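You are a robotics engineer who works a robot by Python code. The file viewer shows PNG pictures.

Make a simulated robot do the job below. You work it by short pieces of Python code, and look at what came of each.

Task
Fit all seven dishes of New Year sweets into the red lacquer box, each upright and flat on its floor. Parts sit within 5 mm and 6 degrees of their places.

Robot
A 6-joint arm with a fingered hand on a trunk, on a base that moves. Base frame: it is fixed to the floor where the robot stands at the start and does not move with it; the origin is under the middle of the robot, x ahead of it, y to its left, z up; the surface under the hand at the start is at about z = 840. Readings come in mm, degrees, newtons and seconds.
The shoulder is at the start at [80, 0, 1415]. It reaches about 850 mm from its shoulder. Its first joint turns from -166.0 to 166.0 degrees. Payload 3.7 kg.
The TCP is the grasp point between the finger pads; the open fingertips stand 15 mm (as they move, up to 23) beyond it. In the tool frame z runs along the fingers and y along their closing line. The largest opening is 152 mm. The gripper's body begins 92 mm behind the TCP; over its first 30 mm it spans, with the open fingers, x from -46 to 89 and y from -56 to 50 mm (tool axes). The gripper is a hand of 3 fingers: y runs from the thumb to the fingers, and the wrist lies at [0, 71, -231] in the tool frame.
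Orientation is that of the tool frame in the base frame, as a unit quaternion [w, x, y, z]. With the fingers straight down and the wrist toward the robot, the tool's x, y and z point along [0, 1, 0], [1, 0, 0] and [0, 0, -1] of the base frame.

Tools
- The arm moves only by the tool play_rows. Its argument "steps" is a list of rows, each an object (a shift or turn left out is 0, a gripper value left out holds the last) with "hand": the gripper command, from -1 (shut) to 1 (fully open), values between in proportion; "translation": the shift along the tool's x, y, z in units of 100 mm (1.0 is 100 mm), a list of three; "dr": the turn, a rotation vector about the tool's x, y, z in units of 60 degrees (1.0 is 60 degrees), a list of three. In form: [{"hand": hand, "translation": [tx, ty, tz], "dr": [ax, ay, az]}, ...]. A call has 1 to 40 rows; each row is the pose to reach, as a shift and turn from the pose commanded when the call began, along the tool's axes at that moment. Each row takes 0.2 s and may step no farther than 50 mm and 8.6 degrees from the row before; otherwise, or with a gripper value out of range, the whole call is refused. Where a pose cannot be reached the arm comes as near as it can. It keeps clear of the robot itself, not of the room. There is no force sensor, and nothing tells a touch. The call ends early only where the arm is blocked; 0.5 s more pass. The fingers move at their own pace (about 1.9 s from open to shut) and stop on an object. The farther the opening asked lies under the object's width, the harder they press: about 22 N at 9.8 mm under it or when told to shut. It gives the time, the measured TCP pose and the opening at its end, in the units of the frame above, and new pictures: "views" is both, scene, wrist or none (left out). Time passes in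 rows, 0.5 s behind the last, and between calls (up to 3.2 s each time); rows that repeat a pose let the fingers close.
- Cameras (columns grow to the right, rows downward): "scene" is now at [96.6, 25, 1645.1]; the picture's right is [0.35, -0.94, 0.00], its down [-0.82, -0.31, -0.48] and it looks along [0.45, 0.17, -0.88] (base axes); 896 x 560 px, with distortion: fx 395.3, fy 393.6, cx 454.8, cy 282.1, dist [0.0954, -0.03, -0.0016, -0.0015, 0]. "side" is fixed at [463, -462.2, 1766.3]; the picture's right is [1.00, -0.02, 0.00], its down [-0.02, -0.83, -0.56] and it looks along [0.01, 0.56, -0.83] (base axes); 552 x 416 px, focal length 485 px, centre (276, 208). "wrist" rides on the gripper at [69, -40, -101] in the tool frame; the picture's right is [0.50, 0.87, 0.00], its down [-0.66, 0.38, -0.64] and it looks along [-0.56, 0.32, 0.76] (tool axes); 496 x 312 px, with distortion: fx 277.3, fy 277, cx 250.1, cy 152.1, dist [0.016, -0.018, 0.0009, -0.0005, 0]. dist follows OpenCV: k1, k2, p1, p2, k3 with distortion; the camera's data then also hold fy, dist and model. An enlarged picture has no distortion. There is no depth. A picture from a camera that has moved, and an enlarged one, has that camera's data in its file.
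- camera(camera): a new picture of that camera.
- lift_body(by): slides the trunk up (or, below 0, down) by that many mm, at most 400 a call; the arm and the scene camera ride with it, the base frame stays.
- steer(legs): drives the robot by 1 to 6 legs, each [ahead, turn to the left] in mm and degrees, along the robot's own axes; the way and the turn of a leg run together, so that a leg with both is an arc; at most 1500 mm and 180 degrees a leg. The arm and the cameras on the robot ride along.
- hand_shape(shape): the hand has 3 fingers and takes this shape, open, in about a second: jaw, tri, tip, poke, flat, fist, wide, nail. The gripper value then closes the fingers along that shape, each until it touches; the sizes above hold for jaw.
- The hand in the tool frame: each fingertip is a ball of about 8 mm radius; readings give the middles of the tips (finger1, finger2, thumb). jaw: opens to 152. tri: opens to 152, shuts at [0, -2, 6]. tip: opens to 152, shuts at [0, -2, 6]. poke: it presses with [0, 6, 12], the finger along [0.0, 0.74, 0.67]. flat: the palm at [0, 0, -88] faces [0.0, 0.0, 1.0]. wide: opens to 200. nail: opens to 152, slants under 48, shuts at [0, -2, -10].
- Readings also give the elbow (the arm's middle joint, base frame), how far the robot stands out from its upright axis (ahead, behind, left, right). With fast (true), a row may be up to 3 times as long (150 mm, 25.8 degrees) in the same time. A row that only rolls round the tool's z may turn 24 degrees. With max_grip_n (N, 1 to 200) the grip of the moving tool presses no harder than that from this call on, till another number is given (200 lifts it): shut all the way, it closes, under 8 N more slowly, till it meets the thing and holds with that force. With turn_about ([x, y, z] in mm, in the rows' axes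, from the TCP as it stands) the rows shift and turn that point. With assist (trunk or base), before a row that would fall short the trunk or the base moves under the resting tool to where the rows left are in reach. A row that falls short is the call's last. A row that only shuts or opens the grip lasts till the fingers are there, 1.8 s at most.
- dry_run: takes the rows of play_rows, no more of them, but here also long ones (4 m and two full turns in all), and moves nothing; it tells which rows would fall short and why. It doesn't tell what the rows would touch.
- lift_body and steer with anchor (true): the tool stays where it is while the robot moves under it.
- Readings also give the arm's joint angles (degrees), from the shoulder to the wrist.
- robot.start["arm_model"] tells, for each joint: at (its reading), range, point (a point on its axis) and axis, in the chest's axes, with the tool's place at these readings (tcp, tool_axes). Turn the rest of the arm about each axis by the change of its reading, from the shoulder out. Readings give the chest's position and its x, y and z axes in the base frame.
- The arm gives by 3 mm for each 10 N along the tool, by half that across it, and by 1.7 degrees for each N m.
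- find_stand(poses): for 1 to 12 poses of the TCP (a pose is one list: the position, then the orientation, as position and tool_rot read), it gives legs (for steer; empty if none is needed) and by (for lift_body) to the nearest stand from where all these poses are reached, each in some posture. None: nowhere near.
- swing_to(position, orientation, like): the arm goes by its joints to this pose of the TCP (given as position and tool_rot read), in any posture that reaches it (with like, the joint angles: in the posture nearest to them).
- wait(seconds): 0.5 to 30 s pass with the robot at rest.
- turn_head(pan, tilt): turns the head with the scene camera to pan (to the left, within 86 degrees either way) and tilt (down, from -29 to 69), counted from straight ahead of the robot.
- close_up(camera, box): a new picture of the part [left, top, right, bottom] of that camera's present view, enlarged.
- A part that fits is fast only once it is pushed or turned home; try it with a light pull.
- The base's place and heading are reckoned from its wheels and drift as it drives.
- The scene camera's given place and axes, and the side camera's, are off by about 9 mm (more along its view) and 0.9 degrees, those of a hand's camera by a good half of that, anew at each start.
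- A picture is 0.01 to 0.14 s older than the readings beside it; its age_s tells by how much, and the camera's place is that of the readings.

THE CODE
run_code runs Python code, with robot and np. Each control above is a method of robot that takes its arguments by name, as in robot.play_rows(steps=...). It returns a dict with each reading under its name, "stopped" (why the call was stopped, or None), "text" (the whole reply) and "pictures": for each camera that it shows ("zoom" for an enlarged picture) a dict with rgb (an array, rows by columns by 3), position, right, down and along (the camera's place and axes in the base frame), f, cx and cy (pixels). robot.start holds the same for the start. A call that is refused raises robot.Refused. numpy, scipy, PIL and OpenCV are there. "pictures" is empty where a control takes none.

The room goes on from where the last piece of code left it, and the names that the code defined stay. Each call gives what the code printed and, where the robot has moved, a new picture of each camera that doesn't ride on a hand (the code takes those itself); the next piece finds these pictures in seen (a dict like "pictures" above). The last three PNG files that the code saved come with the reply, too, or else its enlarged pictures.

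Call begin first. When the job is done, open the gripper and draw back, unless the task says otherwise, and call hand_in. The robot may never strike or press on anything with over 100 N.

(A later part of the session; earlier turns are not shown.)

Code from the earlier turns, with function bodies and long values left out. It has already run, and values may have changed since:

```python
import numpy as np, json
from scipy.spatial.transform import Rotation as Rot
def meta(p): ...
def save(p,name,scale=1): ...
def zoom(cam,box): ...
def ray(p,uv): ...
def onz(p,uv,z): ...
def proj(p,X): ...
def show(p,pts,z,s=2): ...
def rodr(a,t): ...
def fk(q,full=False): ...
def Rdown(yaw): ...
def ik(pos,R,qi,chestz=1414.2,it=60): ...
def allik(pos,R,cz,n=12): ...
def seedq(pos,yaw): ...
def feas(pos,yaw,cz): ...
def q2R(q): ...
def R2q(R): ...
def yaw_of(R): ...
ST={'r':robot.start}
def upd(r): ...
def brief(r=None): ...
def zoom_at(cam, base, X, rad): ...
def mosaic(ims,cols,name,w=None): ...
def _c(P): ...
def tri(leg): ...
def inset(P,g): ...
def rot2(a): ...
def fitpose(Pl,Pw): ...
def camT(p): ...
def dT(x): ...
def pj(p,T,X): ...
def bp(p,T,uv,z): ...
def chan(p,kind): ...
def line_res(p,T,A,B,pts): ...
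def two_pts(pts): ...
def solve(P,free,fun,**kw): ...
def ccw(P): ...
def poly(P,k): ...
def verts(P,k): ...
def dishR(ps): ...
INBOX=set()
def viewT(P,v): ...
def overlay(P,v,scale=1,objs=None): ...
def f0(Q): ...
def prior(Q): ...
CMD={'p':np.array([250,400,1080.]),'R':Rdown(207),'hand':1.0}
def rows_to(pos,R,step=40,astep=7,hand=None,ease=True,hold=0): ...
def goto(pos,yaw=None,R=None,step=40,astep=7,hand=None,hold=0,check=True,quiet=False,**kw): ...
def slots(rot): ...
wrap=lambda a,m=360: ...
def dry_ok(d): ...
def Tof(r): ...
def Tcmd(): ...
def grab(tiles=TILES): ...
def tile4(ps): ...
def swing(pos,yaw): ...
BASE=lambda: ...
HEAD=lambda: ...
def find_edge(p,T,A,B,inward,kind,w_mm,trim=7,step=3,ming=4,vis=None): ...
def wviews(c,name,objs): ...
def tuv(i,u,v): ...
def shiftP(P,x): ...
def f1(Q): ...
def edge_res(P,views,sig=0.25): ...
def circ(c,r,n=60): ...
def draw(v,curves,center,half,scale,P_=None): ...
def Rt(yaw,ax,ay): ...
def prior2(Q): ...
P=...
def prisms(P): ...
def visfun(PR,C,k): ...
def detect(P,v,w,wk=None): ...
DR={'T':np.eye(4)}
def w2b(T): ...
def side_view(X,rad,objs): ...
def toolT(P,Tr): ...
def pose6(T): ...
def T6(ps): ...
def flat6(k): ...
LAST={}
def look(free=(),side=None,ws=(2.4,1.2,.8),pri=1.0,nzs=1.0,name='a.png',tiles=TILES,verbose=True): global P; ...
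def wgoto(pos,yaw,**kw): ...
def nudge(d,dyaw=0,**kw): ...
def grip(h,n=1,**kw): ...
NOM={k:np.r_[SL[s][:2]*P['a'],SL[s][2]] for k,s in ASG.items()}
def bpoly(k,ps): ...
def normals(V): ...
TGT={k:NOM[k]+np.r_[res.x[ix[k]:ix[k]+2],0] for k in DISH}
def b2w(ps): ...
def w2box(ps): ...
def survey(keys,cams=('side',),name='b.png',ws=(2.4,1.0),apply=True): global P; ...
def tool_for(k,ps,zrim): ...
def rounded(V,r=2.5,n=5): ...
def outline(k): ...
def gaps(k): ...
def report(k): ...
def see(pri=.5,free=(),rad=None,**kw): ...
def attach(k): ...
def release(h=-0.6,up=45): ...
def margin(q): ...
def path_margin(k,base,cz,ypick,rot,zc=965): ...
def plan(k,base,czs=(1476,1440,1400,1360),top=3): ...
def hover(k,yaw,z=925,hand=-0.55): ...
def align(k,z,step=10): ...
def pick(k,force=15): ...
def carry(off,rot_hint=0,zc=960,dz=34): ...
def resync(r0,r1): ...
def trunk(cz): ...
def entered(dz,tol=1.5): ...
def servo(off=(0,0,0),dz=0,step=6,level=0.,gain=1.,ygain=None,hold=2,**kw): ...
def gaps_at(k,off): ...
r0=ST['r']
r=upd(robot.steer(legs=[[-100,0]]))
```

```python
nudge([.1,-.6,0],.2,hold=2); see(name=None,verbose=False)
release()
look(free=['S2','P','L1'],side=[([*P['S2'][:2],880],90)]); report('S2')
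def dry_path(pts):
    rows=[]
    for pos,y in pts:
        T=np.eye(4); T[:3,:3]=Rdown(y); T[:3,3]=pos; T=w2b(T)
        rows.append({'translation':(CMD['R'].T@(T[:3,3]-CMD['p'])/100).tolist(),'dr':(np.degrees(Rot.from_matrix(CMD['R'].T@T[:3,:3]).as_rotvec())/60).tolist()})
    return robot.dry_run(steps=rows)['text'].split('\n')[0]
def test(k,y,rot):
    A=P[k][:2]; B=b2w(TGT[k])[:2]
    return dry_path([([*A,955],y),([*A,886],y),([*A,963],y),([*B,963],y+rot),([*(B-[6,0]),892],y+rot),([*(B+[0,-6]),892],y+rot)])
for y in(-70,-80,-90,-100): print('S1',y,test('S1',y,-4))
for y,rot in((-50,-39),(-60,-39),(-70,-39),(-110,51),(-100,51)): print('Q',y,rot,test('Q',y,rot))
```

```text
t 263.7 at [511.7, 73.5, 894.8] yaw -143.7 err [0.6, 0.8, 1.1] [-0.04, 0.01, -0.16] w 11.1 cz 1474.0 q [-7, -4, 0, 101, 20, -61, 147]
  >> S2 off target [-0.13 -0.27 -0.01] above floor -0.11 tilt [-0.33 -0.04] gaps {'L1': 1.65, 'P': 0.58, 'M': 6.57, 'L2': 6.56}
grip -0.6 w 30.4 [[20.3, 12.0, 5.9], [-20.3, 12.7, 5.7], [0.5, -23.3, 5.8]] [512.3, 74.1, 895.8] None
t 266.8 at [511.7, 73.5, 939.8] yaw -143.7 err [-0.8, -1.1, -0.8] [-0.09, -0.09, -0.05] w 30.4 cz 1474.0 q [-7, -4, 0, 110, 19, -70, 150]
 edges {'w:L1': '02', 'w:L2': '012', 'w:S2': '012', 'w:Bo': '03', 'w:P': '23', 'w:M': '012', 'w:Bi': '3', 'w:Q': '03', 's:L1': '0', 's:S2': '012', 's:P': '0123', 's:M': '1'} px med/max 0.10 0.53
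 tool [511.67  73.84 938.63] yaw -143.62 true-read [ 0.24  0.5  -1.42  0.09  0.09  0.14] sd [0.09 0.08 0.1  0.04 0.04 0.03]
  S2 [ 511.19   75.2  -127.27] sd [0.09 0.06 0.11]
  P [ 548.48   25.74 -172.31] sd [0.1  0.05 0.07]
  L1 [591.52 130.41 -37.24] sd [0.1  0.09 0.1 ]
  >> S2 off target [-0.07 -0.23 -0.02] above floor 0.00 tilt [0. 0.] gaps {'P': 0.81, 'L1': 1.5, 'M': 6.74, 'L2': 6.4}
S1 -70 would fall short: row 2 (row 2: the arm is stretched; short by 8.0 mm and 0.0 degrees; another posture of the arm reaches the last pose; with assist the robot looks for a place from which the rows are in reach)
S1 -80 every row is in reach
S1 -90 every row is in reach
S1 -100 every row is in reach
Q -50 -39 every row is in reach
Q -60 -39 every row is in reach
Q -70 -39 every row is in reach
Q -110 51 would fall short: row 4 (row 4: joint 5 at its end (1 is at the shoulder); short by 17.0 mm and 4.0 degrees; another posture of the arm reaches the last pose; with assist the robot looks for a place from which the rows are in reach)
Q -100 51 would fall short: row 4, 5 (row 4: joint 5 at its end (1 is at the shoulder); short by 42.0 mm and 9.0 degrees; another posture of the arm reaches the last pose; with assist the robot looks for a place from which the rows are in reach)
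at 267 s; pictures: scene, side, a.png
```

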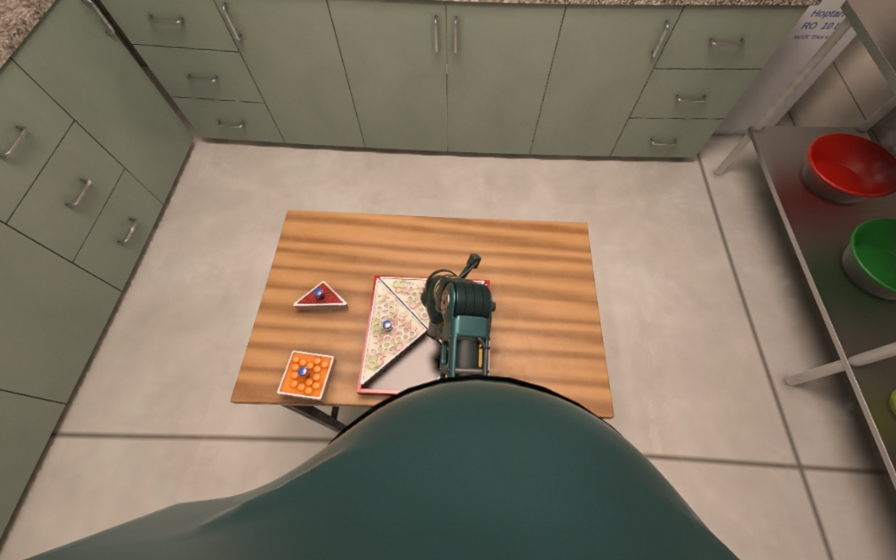

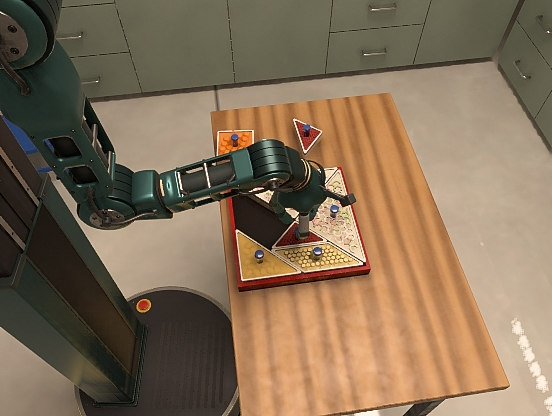

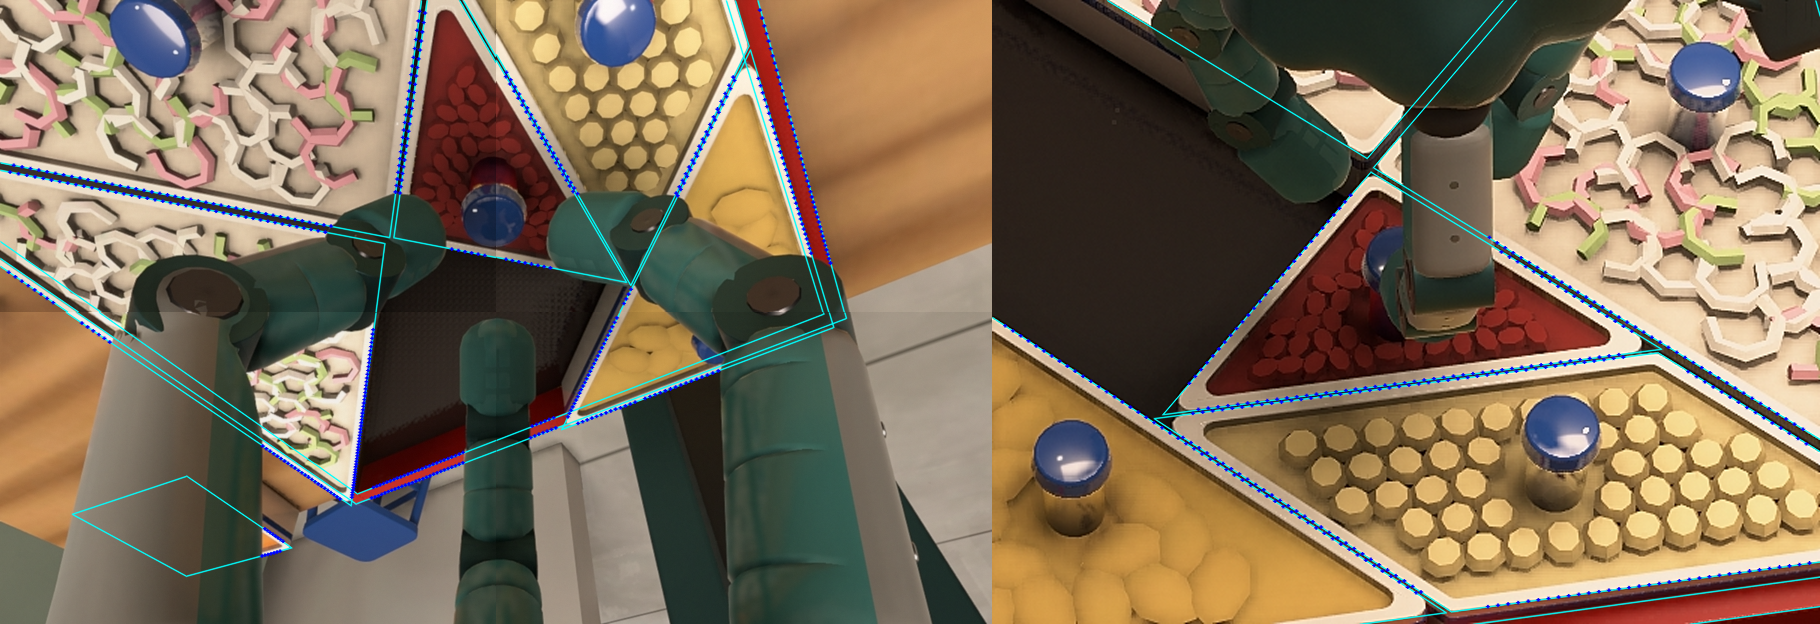

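```python
TGT['S1']=NOM['S1']+[-.7,1.5,0]
print(gaps_at('S1',(0,0,0)),gaps_at('S1',(2.3,-4.5,0)))
hover('S1',-95)
```

```text
{'near': 0.16, 'left': 3.83, 'L2': 2.13} {'near': 2.46, 'left': 8.33, 'M': 8.3, 'L2': 3.68}
t 267.5 at [511.7, 73.5, 950.0] yaw -143.7 err [-0.3, -0.8, -1.7] [-0.09, -0.09, -0.05] w 30.4 cz 1474.0 q [-7, -4, 0, 112, 19, -72, 150]
t 270.3 at [544.1, 380.4, 950.5] yaw -95.0 err [0.2, 2.9, -1.1] [-0.47, -0.21, -0.04] w 34.0 cz 1474.0 q [-42, 32, 0, 60, 29, -64, 130]
t 272.8 at [544.1, 380.4, 925.5] yaw -95.0 err [1.7, 1.4, -1.2] [-0.46, -0.09, -0.27] w 34.0 cz 1474.0 q [-41, 33, 0, 54, 31, -59, 127]
 edges {'w:S1': '02', 'w:Bo': '23', 'w:L2': '12', 'w:Q': '123', 'w:Bi': '3', 'w:S2': '01', 'w:M': '1', 's:S1': '012'} px med/max 0.29 2.47
 tool [544.57 382.92 923.92] yaw -95.00 true-read [-1.49  1.17 -1.55 -0.04  0.15  0.13] sd [0.16 0.15 0.26 0.04 0.06 0.05]
  S1 [544.34 381.33 146.82] sd [0.1  0.11 0.14]
moved [-0.04  0.08  0.08] knob - tool [-0.23 -1.59]
at 273 s; pictures: scene, side, a.png
```

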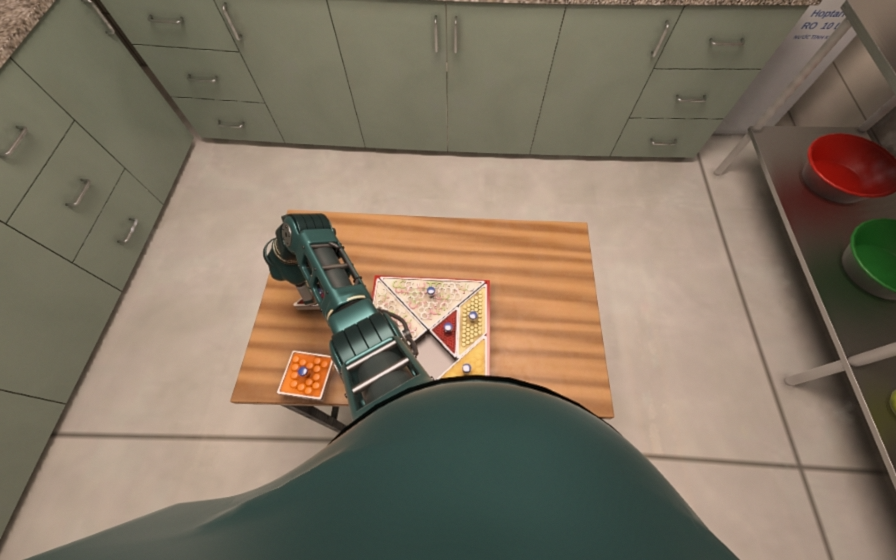

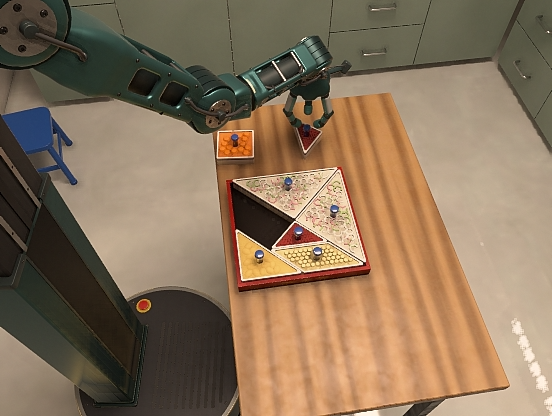

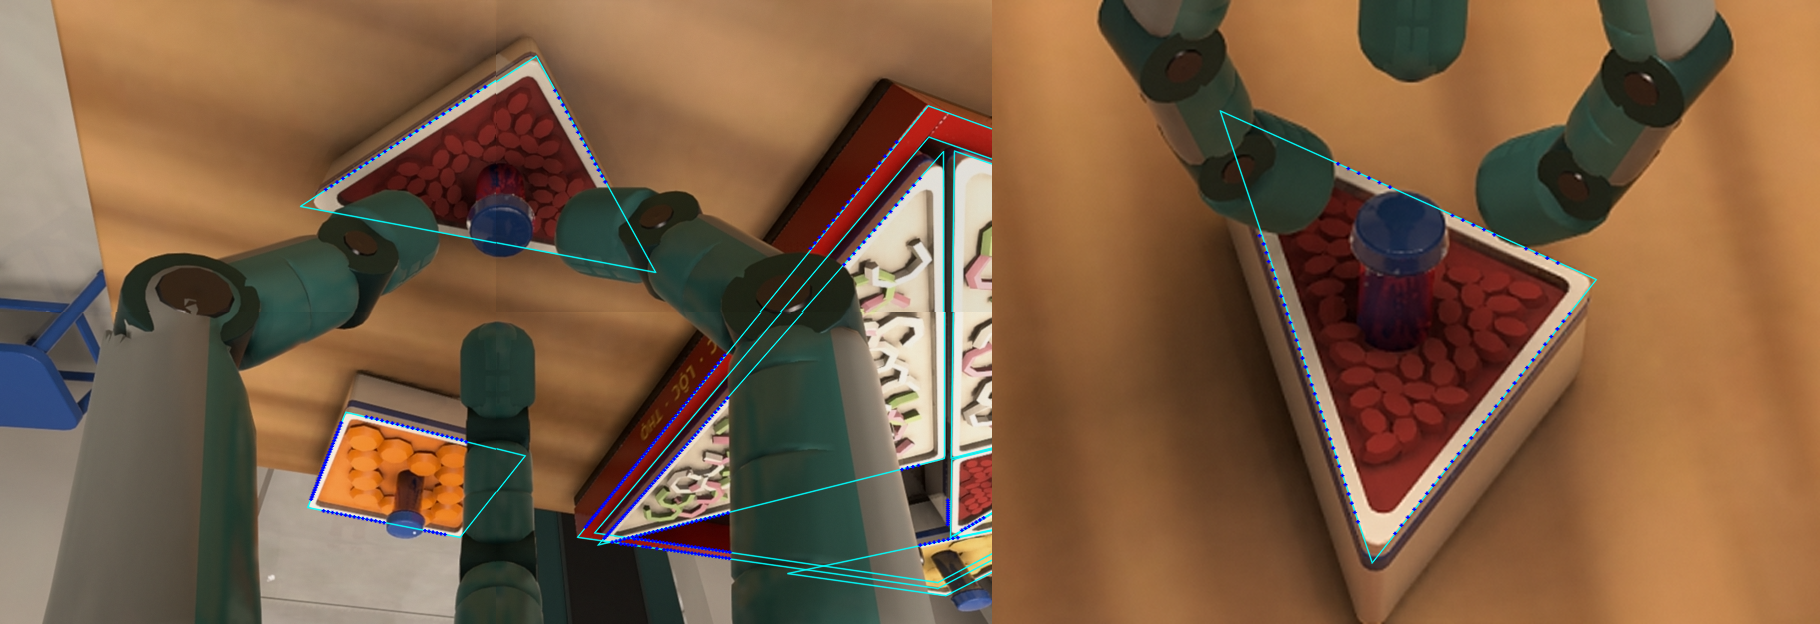

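```python
survey(['B','M','P','L1','L2','S2','Q'],name='b.png')
for k in INBOX: report(k)
for v in LAST['vs']:
    for o in v['obs']:
        e=edge_res(P,[dict(v,obs=[o])],1)
        if np.abs(e).max()>.6: print(o[0],o[1],e,len(o[3]))
pick('S1',force=15)
```

```text
B [503.96 119.51   7.72] change [-0.04 -0.07 -0.03] sd [0.14 0.28 0.1 ] edges 4 res 0.12
M [429.05  20.61   7.68] change [0.15 0.08 0.  ] sd [0.09 0.08 0.08] edges 3 res 0.05
P [ 548.53   25.78 -172.33] change [ 0.05  0.04 -0.02] sd [0.15 0.08 0.07] edges 4 res 0.18
L1 [591.49 130.43 -37.28] change [-0.04  0.02 -0.04] sd [0.09 0.13 0.07] edges 3 res 0.11
L2 [493.24 207.26  52.72] change [ 0.22  0.19 -0.03] sd [0.13 0.1  0.08] edges 3 res 0.19
S2 [ 511.22   75.12 -127.31] change [ 0.04 -0.08 -0.04] sd [0.09 0.07 0.12] edges 3 res 0.28
Q [366.3  351.09   1.35] change [-0.   -0.06 -0.03] sd [0.09 0.06 0.13] edges 4 res 0.51
  >> P off target [ 0.03 -0.49 -0.05] above floor 0.00 tilt [0. 0.] gaps {'far': 6.42, 'right': -0.17, 'L1': 2.84, 'M': 0.86, 'S2': 0.7}
  >> L1 off target [0.7  0.37 0.  ] above floor 0.00 tilt [0. 0.] gaps {'far': -0.3, 'left': 6.26, 'right': 4.4, 'P': 2.84, 'S2': 1.55, 'L2': 2.86}
  >> M off target [-0.02 -0.45 -0.03] above floor 0.00 tilt [0. 0.] gaps {'near': 0.36, 'right': -0.1, 'P': 0.86, 'S2': 6.56}
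  >> S2 off target [ 0.03 -0.25 -0.02] above floor 0.00 tilt [0. 0.] gaps {'P': 0.7, 'L1': 1.55, 'M': 6.56, 'L2': 6.65}
  >> L2 off target [-0.14  0.9   0.01] above floor 0.00 tilt [0. 0.] gaps {'far': 4.17, 'near': 6.48, 'left': -0.51, 'L1': 2.86, 'S2': 6.65}
Bo 2 [0.78 0.61] 18
L2 1 [-0.67 -0.72] 15
L2 1 [-0.75 -0.82] 53
L2 2 [1.1  0.97] 32
S2 0 [2.59 2.41] 13
t 274.8 at [543.8, 378.2, 888.4] yaw -95.0 err [-0.6, -0.1, -0.2] [-0.46, -0.09, -0.16] w 34.0 cz 1474.0 q [-41, 35, 0, 41, 34, -51, 120]
at knob: error [ 2.1   0.83 -0.03] moved [-0.03 -0.08  0.01]
t 275.3 at [545.9, 379.0, 888.4] yaw -95.0 err [-0.5, -0.1, -0.7] [-0.35, -0.21, -0.16] w 34.0 cz 1474.0 q [-41, 36, 0, 40, 35, -50, 120]
grip -0.7 w 22.6 [[16.9, 9.9, 6.2], [-16.8, 10.6, 6.3], [-0.4, -20.9, 7.0]] [545.3, 378.6, 887.5] None
grip -1 w 11.5 [[11.0, 5.3, 6.2], [-11.1, 7.2, 5.4], [-0.9, -12.5, 5.5]] [546.0, 379.3, 887.9] None
t 279.7 at [545.9, 379.0, 908.4] yaw -95.0 err [0.0, 0.4, -0.3] [-0.46, -0.09, -0.16] w 11.5 cz 1474.0 q [-41, 34, 0, 48, 32, -56, 124]
 edges {'w:S1': '012', 'w:Bo': '23', 'w:L1': '2', 'w:L2': '012', 'w:Q': '123', 'w:Bi': '3', 'w:S2': '0', 'w:M': '12', 's:S1': '012'} px med/max 0.23 0.93
 tool [545.46 380.47 907.29] yaw -95.07 true-read [ 0.52  0.04 -0.3   0.06  0.14  0.09] sd [0.11 0.13 0.13 0.04 0.04 0.03]
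  S1 [545.17 380.38 147.29 888.92  -0.28   0.34] sd [0.09 0.11 0.09 0.14 0.12 0.31]
  in hand [-0.29 -0.03 18.37] normal [0.0056, 0.0024, -1.0] yaw -117.64
at 280 s; pictures: scene, side, b.png, a.png
```

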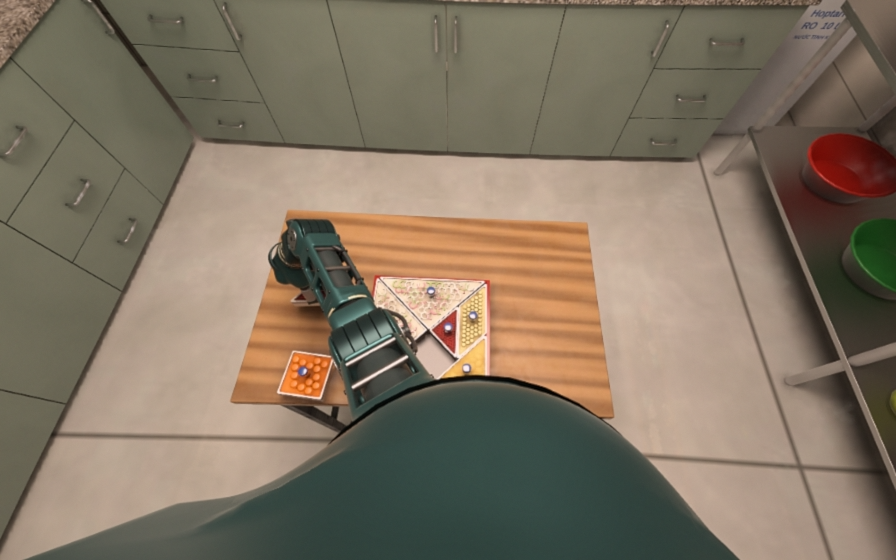

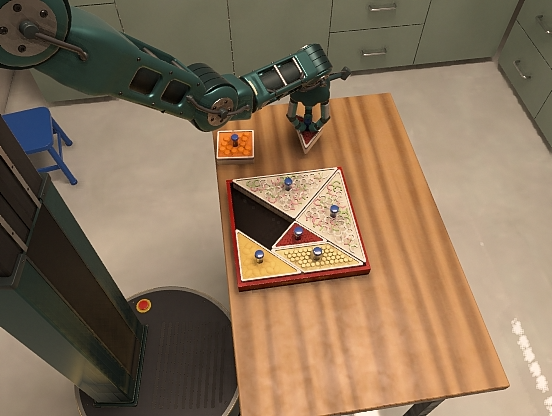

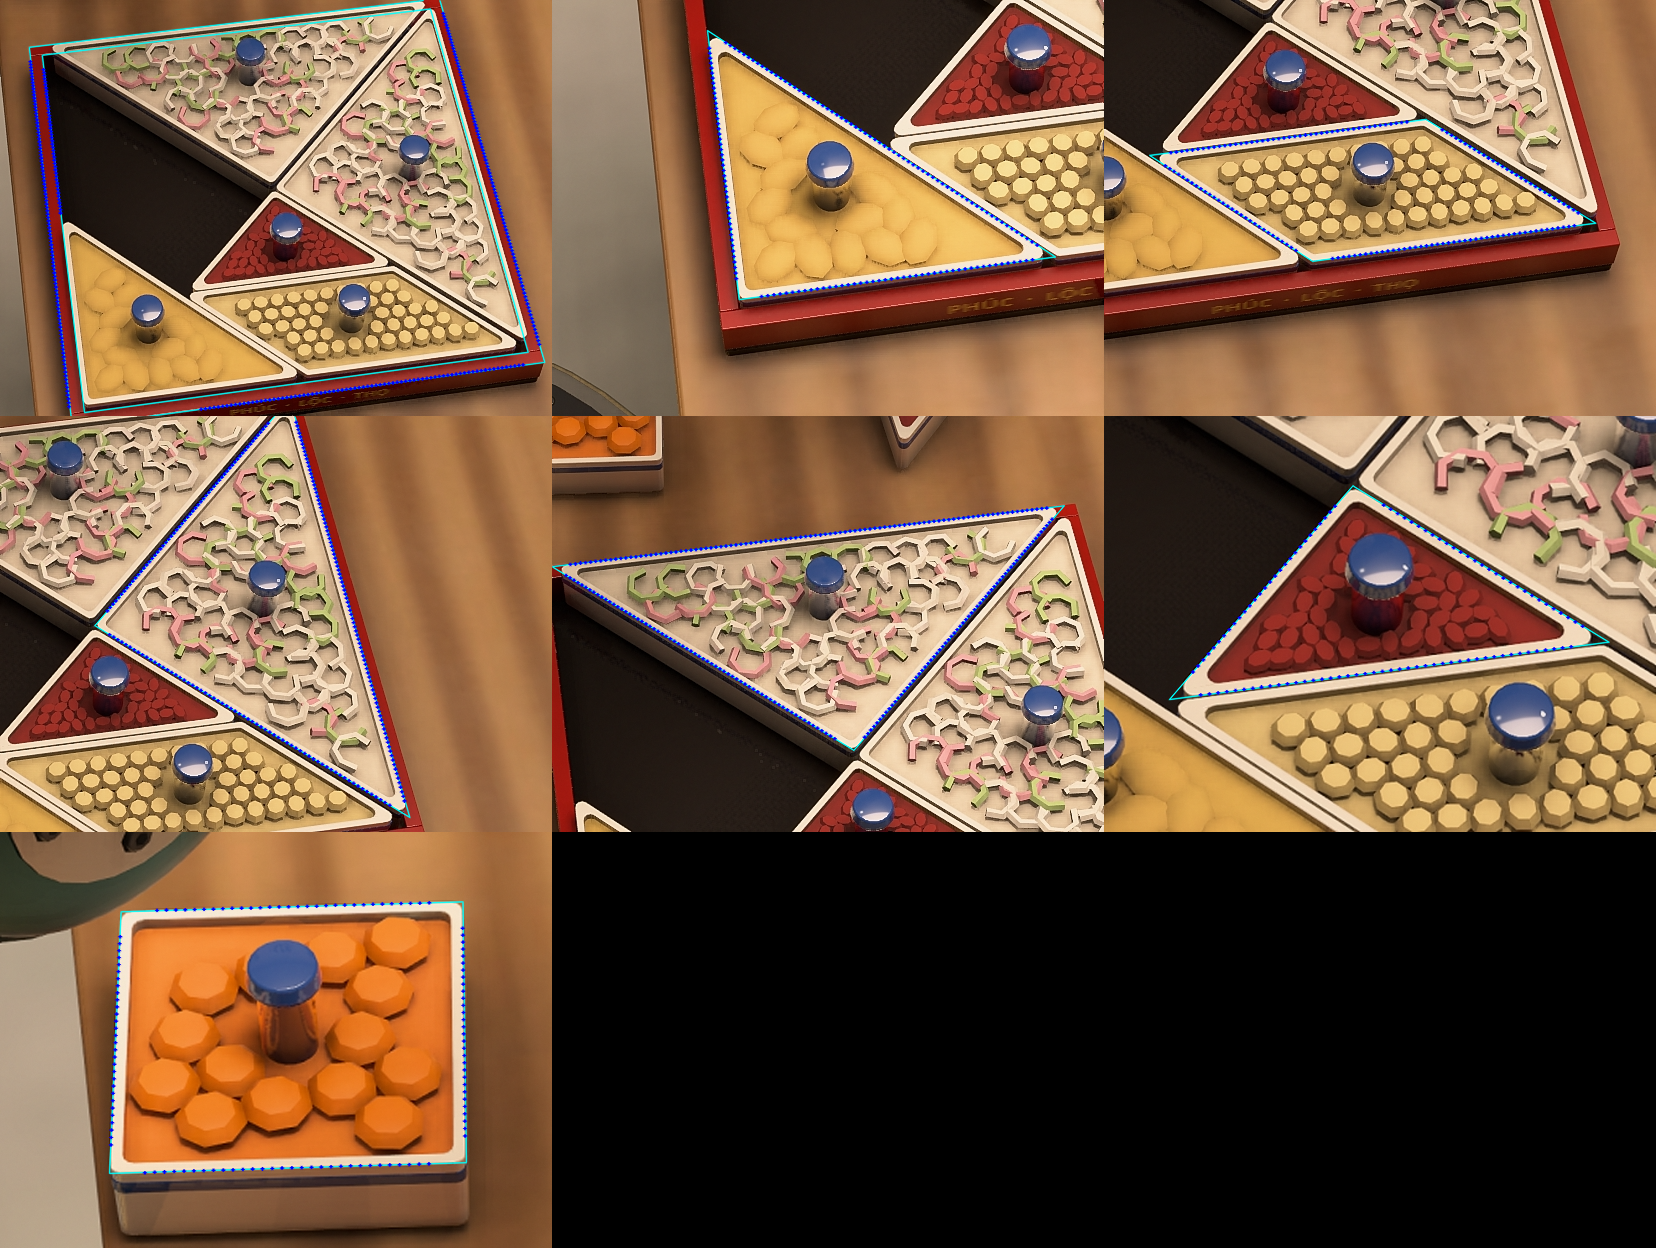

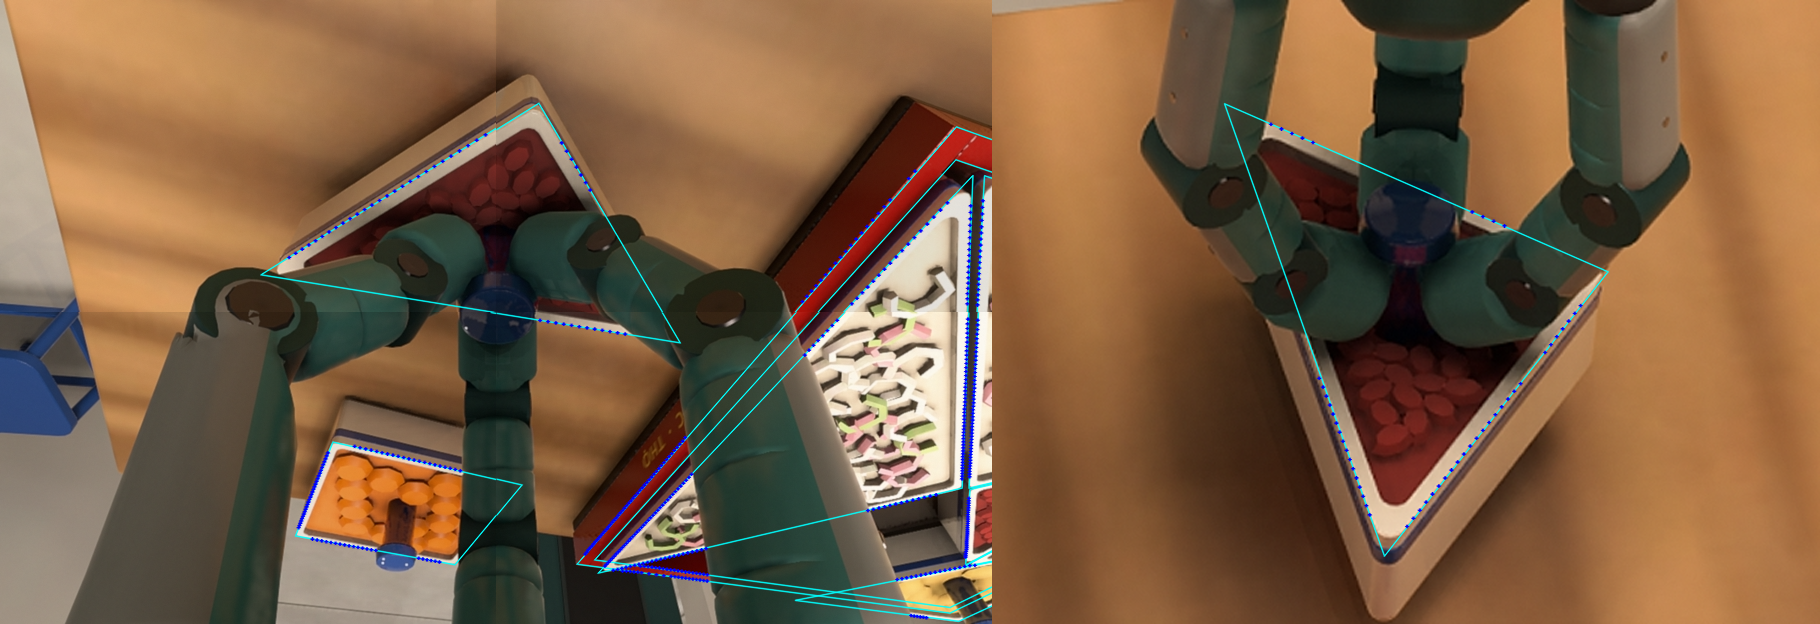

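```python
carry((2.3,-4.5,0),-4,zc=962)
servo((2.3,-4.5,0),29,level=.7); see(name=None)
assert min(gaps('S1').values())>1.3
servo((2.3,-4.5,0),18,step=4,gain=.7,level=.3); see(name=None); entered(18,2)
assert min(gaps('S1').values())>1.0
servo((1.5,-2.5,0),2.5,step=3,gain=.8); see(); entered(2.5,2)
```

```text
t 281.6 at [545.9, 379.0, 962.0] yaw -95.0 err [0.7, -0.3, -0.2] [-0.35, -0.21, -0.16] w 11.5 cz 1474.0 q [-41, 32, 0, 64, 28, -68, 132]
turn -4.57775332481765 to yaw -99.64800283524353
t 285.5 at [389.1, 165.9, 962.5] yaw -99.6 err [0.2, 1.0, -0.1] [-0.11, 0.01, 0.24] w 11.5 cz 1474.0 q [-27, -12, 0, 123, 31, -85, 131]
t 287.6 at [389.1, 165.9, 928.5] yaw -99.6 err [-1.1, 0.2, 1.3] [-0.11, 0.01, 0.13] w 11.5 cz 1474.0 q [-26, -13, 0, 117, 32, -79, 127]
 edges {'w:Bo': '23', 'w:L2': '12', 'w:S1': '012', 'w:Q': '0', 'w:S2': '0', 'w:M': '12', 's:L2': '12', 's:S1': '12'} px med/max 0.17 1.34
 tool [387.95 167.   928.08] yaw -99.49 true-read [-0.07  0.66 -0.42  0.05 -0.1   0.09] sd [0.13 0.08 0.09 0.05 0.11 0.05]
  S1 [387.72 167.43 142.95 908.46  -1.28   1.36] sd [0.07 0.14 0.11 0.26 0.42 0.5 ]
  in hand [-0.34 -0.42 19.62] normal [0.0222, -0.0238, -0.9995] yaw -117.56
  >> S1 off target [ 0.74 -3.69  0.24] above floor 32.85 tilt [-1.28  1.36] gaps {'near': 0.1, 'left': 7.99, 'M': 8.43, 'L2': 5.12}
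t 288.3 at [390.4, 165.0, 924.6] yaw -99.7 err [-0.8, -0.8, -0.4] [-0.28, -0.02, -0.24] w 11.5 cz 1474.0 q [-26, -14, 0, 116, 32, -77, 125]
 edges {'w:Bo': '23', 'w:L2': '12', 'w:S1': '012', 'w:Q': '0', 'w:S2': '0', 'w:M': '12', 's:L2': '12', 's:S1': '12'} px med/max 0.15 1.35
 tool [388.76 165.76 923.4 ] yaw -99.97 true-read [-1.04  0.4  -0.23  0.   -0.03  0.09] sd [0.1  0.07 0.08 0.05 0.1  0.05]
  S1 [388.77 166.47 142.55 903.71  -0.67   0.4 ] sd [0.07 0.12 0.1  0.23 0.32 0.37]
  in hand [-0.45 -0.46 19.69] normal [0.0218, -0.025, -0.9994] yaw -117.48
  >> S1 off target [ 1.65 -4.78 -0.17] above floor 28.10 tilt [-0.67  0.4 ] gaps {'near': 1.47, 'left': 8.78, 'M': 7.69, 'L2': 4.79}
t 290.0 at [390.8, 165.2, 914.5] yaw -99.7 err [-0.9, 0.7, -0.1] [-0.48, 0.11, -0.43] w 11.5 cz 1474.0 q [-26, -14, 0, 114, 33, -75, 124]
 edges {'w:Bo': '23', 'w:L2': '12', 'w:S1': '02', 'w:Q': '0', 'w:S2': '0', 'w:M': '12', 's:L2': '12', 's:S1': '12'} px med/max 0.12 0.68
 tool [390.77 166.4  914.45] yaw -100.01 true-read [-0.92 -0.68 -1.27 -0.05 -0.12  0.06] sd [0.1  0.06 0.07 0.04 0.11 0.04]
  S1 [390.62 167.13 142.56 894.24  -0.24  -0.06] sd [0.07 0.13 0.11 0.26 0.48 0.49]
  in hand [-0.59 -0.45 20.22] normal [0.0135, -0.0162, -0.9998] yaw -117.44
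  >> S1 off target [ 3.57 -4.37 -0.16] above floor 18.63 tilt [-0.24 -0.06] gaps {'near': 3.58, 'left': 8.24, 'M': 8.48, 'L2': 2.92}
t 292.3 at [389.0, 166.5, 898.4] yaw -99.6 err [-1.1, -0.9, -0.7] [-0.27, -0.03, -0.03] w 11.5 cz 1474.0 q [-26, -15, 0, 111, 34, -72, 122]
 edges {'w:Bo': '23', 'w:L2': '12', 'w:S1': '012', 'w:M': '12', 's:Bo': '3', 's:L2': '12', 's:S1': '12'} px med/max 0.08 0.49
 tool [388.48 166.97 897.76] yaw -99.64 true-read [-0.41 -0.15  0.47  0.01 -0.06  0.18] sd [0.12 0.06 0.14 0.06 0.11 0.05]
  S1 [388.17 167.23 142.92 878.64   0.79  -0.93] sd [0.07 0.12 0.1  0.2  0.38 0.33]
  in hand [-0.71  0.15 19.11] normal [0.0052, -0.0022, -1.0] yaw -117.45
  >> S1 off target [ 1.15 -3.94  0.2 ] above floor 3.03 tilt [ 0.79 -0.93] gaps {'near': 1.48, 'left': 7.6, 'M': 8.91, 'L2': 3.91}
at 292 s; pictures: scene, side, a.png
```

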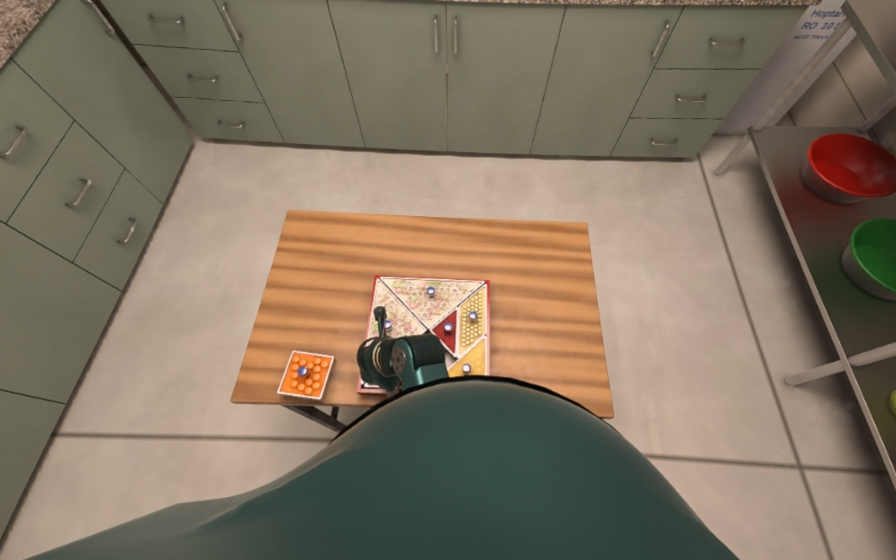

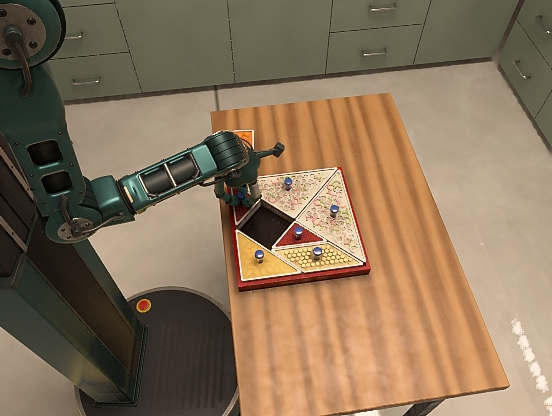

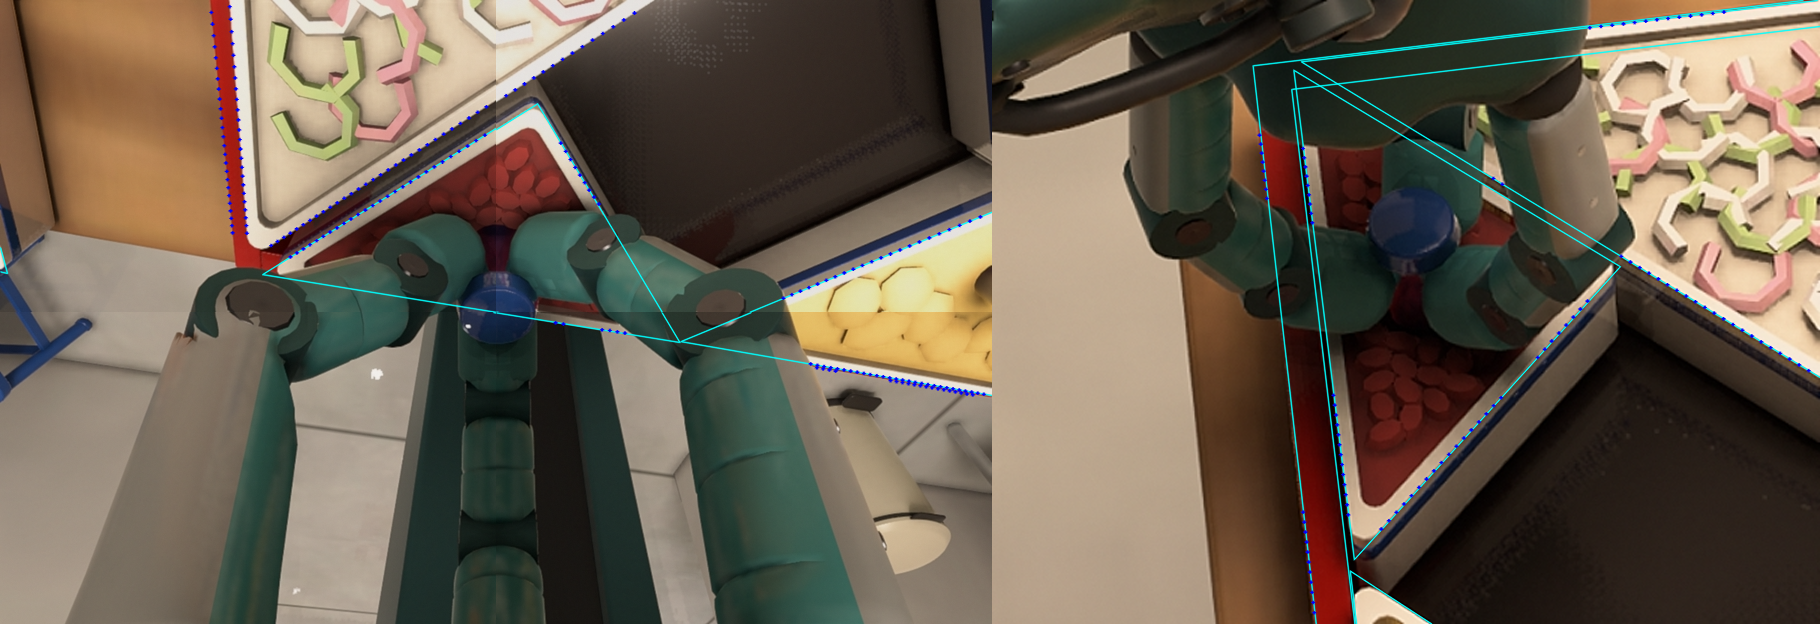

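```python
servo((.4,-.6,0),1.5,step=1.2,gain=.9,level=.9); see(name=None)
servo((0,0,0),0,step=1,gain=.9); see()
```

```text
t 294.0 at [388.2, 169.6, 896.8] yaw -99.7 err [0.4, 0.5, -1.1] [-0.4, 0.01, 0.05] w 11.5 cz 1474.0 q [-27, -14, 0, 110, 33, -72, 123]
 edges {'w:Bo': '2', 'w:L2': '12', 'w:S1': '012', 'w:M': '12', 's:Bo': '3', 's:L2': '12', 's:S1': '12'} px med/max 0.07 0.42
 tool [388.43 171.3  895.73] yaw -99.63 true-read [ 0.05 -0.4   1.   -0.05 -0.01  0.11] sd [0.12 0.05 0.13 0.06 0.1  0.05]
  S1 [387.83 171.26 142.93 876.78   0.08  -0.01] sd [0.07 0.1  0.09 0.17 0.29 0.3 ]
  in hand [-0.67  0.18 18.95] normal [0.0046, -0.0006, -1.0] yaw -117.44
  >> S1 off target [1.36 0.09 0.22] above floor 1.17 tilt [ 0.08 -0.01] gaps {'near': 1.31, 'left': 3.78, 'L2': 1.3}
t 294.9 at [387.0, 169.4, 895.7] yaw -99.8 err [-1.0, 0.4, -0.5] [-0.29, -0.0, 0.14] w 11.5 cz 1474.0 q [-28, -14, 0, 110, 33, -72, 123]
 edges {'w:Bo': '2', 'w:L2': '12', 'w:S1': '012', 'w:M': '12', 's:Bo': '3', 's:L2': '12', 's:S1': '12'} px med/max 0.07 0.82
 tool [386.97 171.12 894.95] yaw -99.65 true-read [-0.43 -0.81 -0.95 -0.02 -0.02  0.12] sd [0.13 0.06 0.14 0.06 0.1  0.05]
  S1 [386.4  171.11 142.89 876.03   0.22  -0.05] sd [0.07 0.1  0.09 0.18 0.31 0.31]
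  in hand [-0.65  0.15 18.92] normal [0.005, 0.0014, -1.0] yaw -117.46
  >> S1 off target [-0.07  0.14  0.18] above floor 0.42 tilt [ 0.22 -0.05] gaps {'near': -0.06, 'left': 3.67, 'L2': 2.26}
at 295 s; pictures: scene, side, a.png
```

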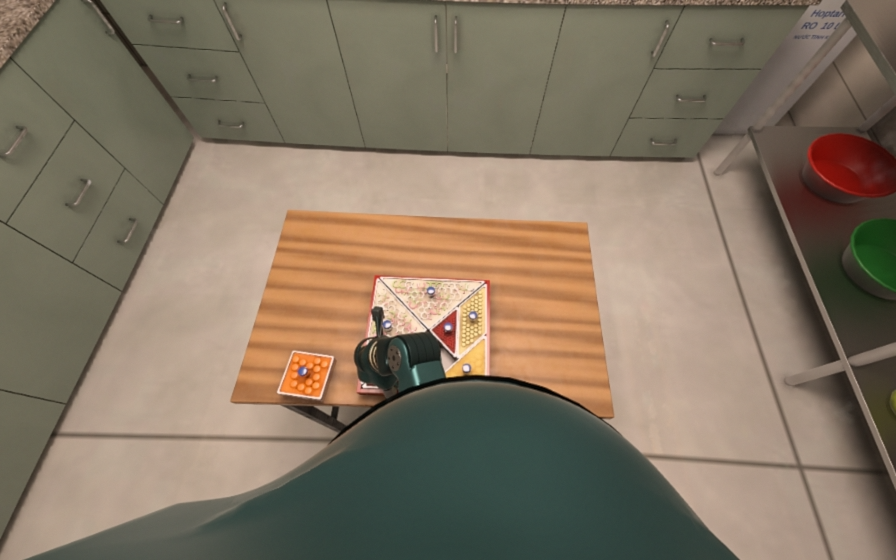

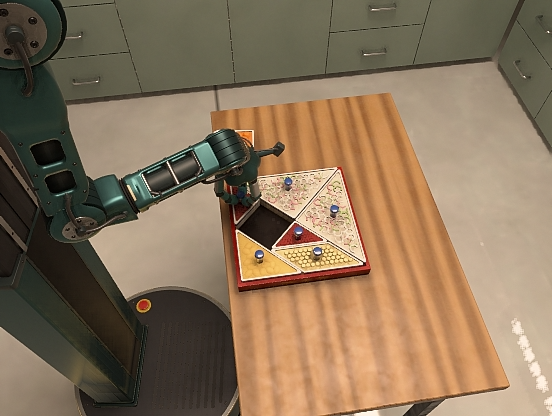

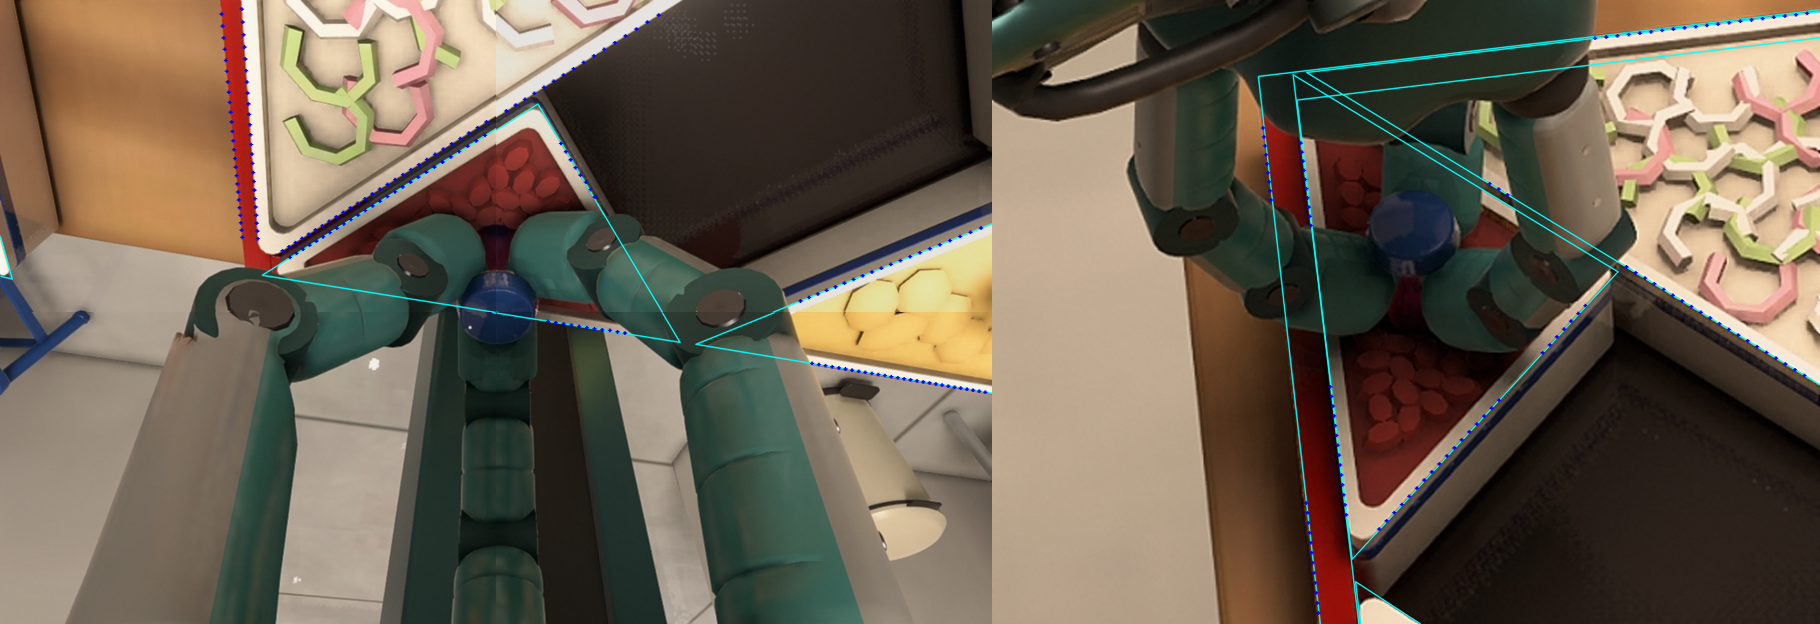

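```python
nudge([0,.3,-.8],hold=2); see(name=None,verbose=False)
release()
look(free=['S1'],side=[([*P['S1'][:2],880],90)],name=None); report('S1')
hover('Q',-65)
survey(['M','P','L1','L2','S2','S1'],name='b.png')
print(gaps_at('Q',(0,0,0)))
```

```text
t 295.6 at [387.0, 169.7, 894.9] yaw -99.8 err [-0.9, 0.2, -0.2] [-0.3, -0.12, 0.14] w 11.5 cz 1474.0 q [-28, -14, 0, 109, 33, -72, 123]
  >> S1 off target [-0.02  0.17  0.14] above floor -0.03 tilt [0.1  0.05] gaps {'near': -0.01, 'left': 3.66, 'L2': 2.26}
grip -0.6 w 31.1 [[19.3, 12.5, 5.9], [-20.1, 12.4, 6.2], [0.0, -22.4, 5.9]] [386.9, 169.8, 894.1] None
t 298.9 at [387.0, 169.7, 939.9] yaw -99.8 err [-0.8, 1.0, -0.5] [-0.3, -0.12, 0.14] w 31.4 cz 1474.0 q [-28, -13, 0, 119, 31, -80, 129]
 edges {'w:Bo': '2', 'w:L2': '12', 'w:S1': '012', 'w:Q': '03', 'w:S2': '0', 'w:M': '12', 's:Bo': '3', 's:L2': '12', 's:S1': '012'} px med/max 0.19 0.45
 tool [386.58 171.09 938.87] yaw -99.62 true-read [-0.35 -0.37 -1.    0.01  0.08  0.07] sd [0.16 0.1  0.08 0.06 0.11 0.04]
  S1 [386.44 171.18 142.96] sd [0.06 0.08 0.09]
  >> S1 off target [-0.03  0.2   0.24] above floor 0.00 tilt [0. 0.] gaps {'near': -0.11, 'left': 3.71, 'L2': 2.22}
t 299.4 at [387.0, 169.7, 950.0] yaw -99.8 err [1.2, 0.1, -0.5] [-0.3, -0.12, 0.14] w 31.4 cz 1474.0 q [-28, -13, 0, 121, 31, -82, 130]
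t 301.5 at [366.0, 350.2, 950.5] yaw -65.0 err [0.8, 2.1, -0.1] [-0.09, -0.14, 0.07] w 34.8 cz 1474.0 q [-54, 11, 0, 95, 34, -85, 122]
t 304.0 at [366.0, 350.2, 925.5] yaw -65.0 err [0.1, 0.5, -1.2] [-0.11, -0.02, -0.04] w 34.8 cz 1474.0 q [-53, 10, 0, 90, 35, -80, 119]
 edges {'w:Q': '0123', 'w:Bo': '23', 'w:L2': '12', 'w:S1': '01', 'w:S2': '01', 'w:P': '23', 'w:M': '01', 's:Q': '0123'} px med/max 0.27 0.85
 tool [365.92 352.36 924.76] yaw -65.03 true-read [-0.42  1.29  0.34 -0.    0.24  0.14] sd [0.15 0.09 0.14 0.04 0.08 0.04]
  Q [366.33 351.16   1.34] sd [0.09 0.06 0.09]
moved [ 0.03  0.07 -0.01] knob - tool [ 0.41 -1.2 ]
M [429.05  20.61   7.68] change [0. 0. 0.] sd [0.09 0.08 0.08] edges 3 res 0.06
P [ 548.53   25.78 -172.33] change [-0.  0.  0.] sd [0.15 0.08 0.07] edges 4 res 0.18
L1 [591.49 130.43 -37.28] change [ 0. -0. -0.] sd [0.09 0.13 0.07] edges 3 res 0.11
L2 [493.26 207.29  52.71] change [ 0.01  0.03 -0.01] sd [0.13 0.1  0.08] edges 3 res 0.22
S2 [ 511.23   75.11 -127.31] change [ 0. -0.  0.] sd [0.09 0.07 0.12] edges 3 res 0.28
S1 [386.48 171.11 142.89] change [ 0.04 -0.07 -0.07] sd [0.05 0.07 0.08] edges 3 res 0.06
{'near': 2.16, 'P': 6.01, 'L1': 5.16, 'S1': 2.44, 'M': 2.48, 'S2': 3.42, 'L2': 2.76}
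at 304 s; pictures: scene, side, a.png, b.png
```

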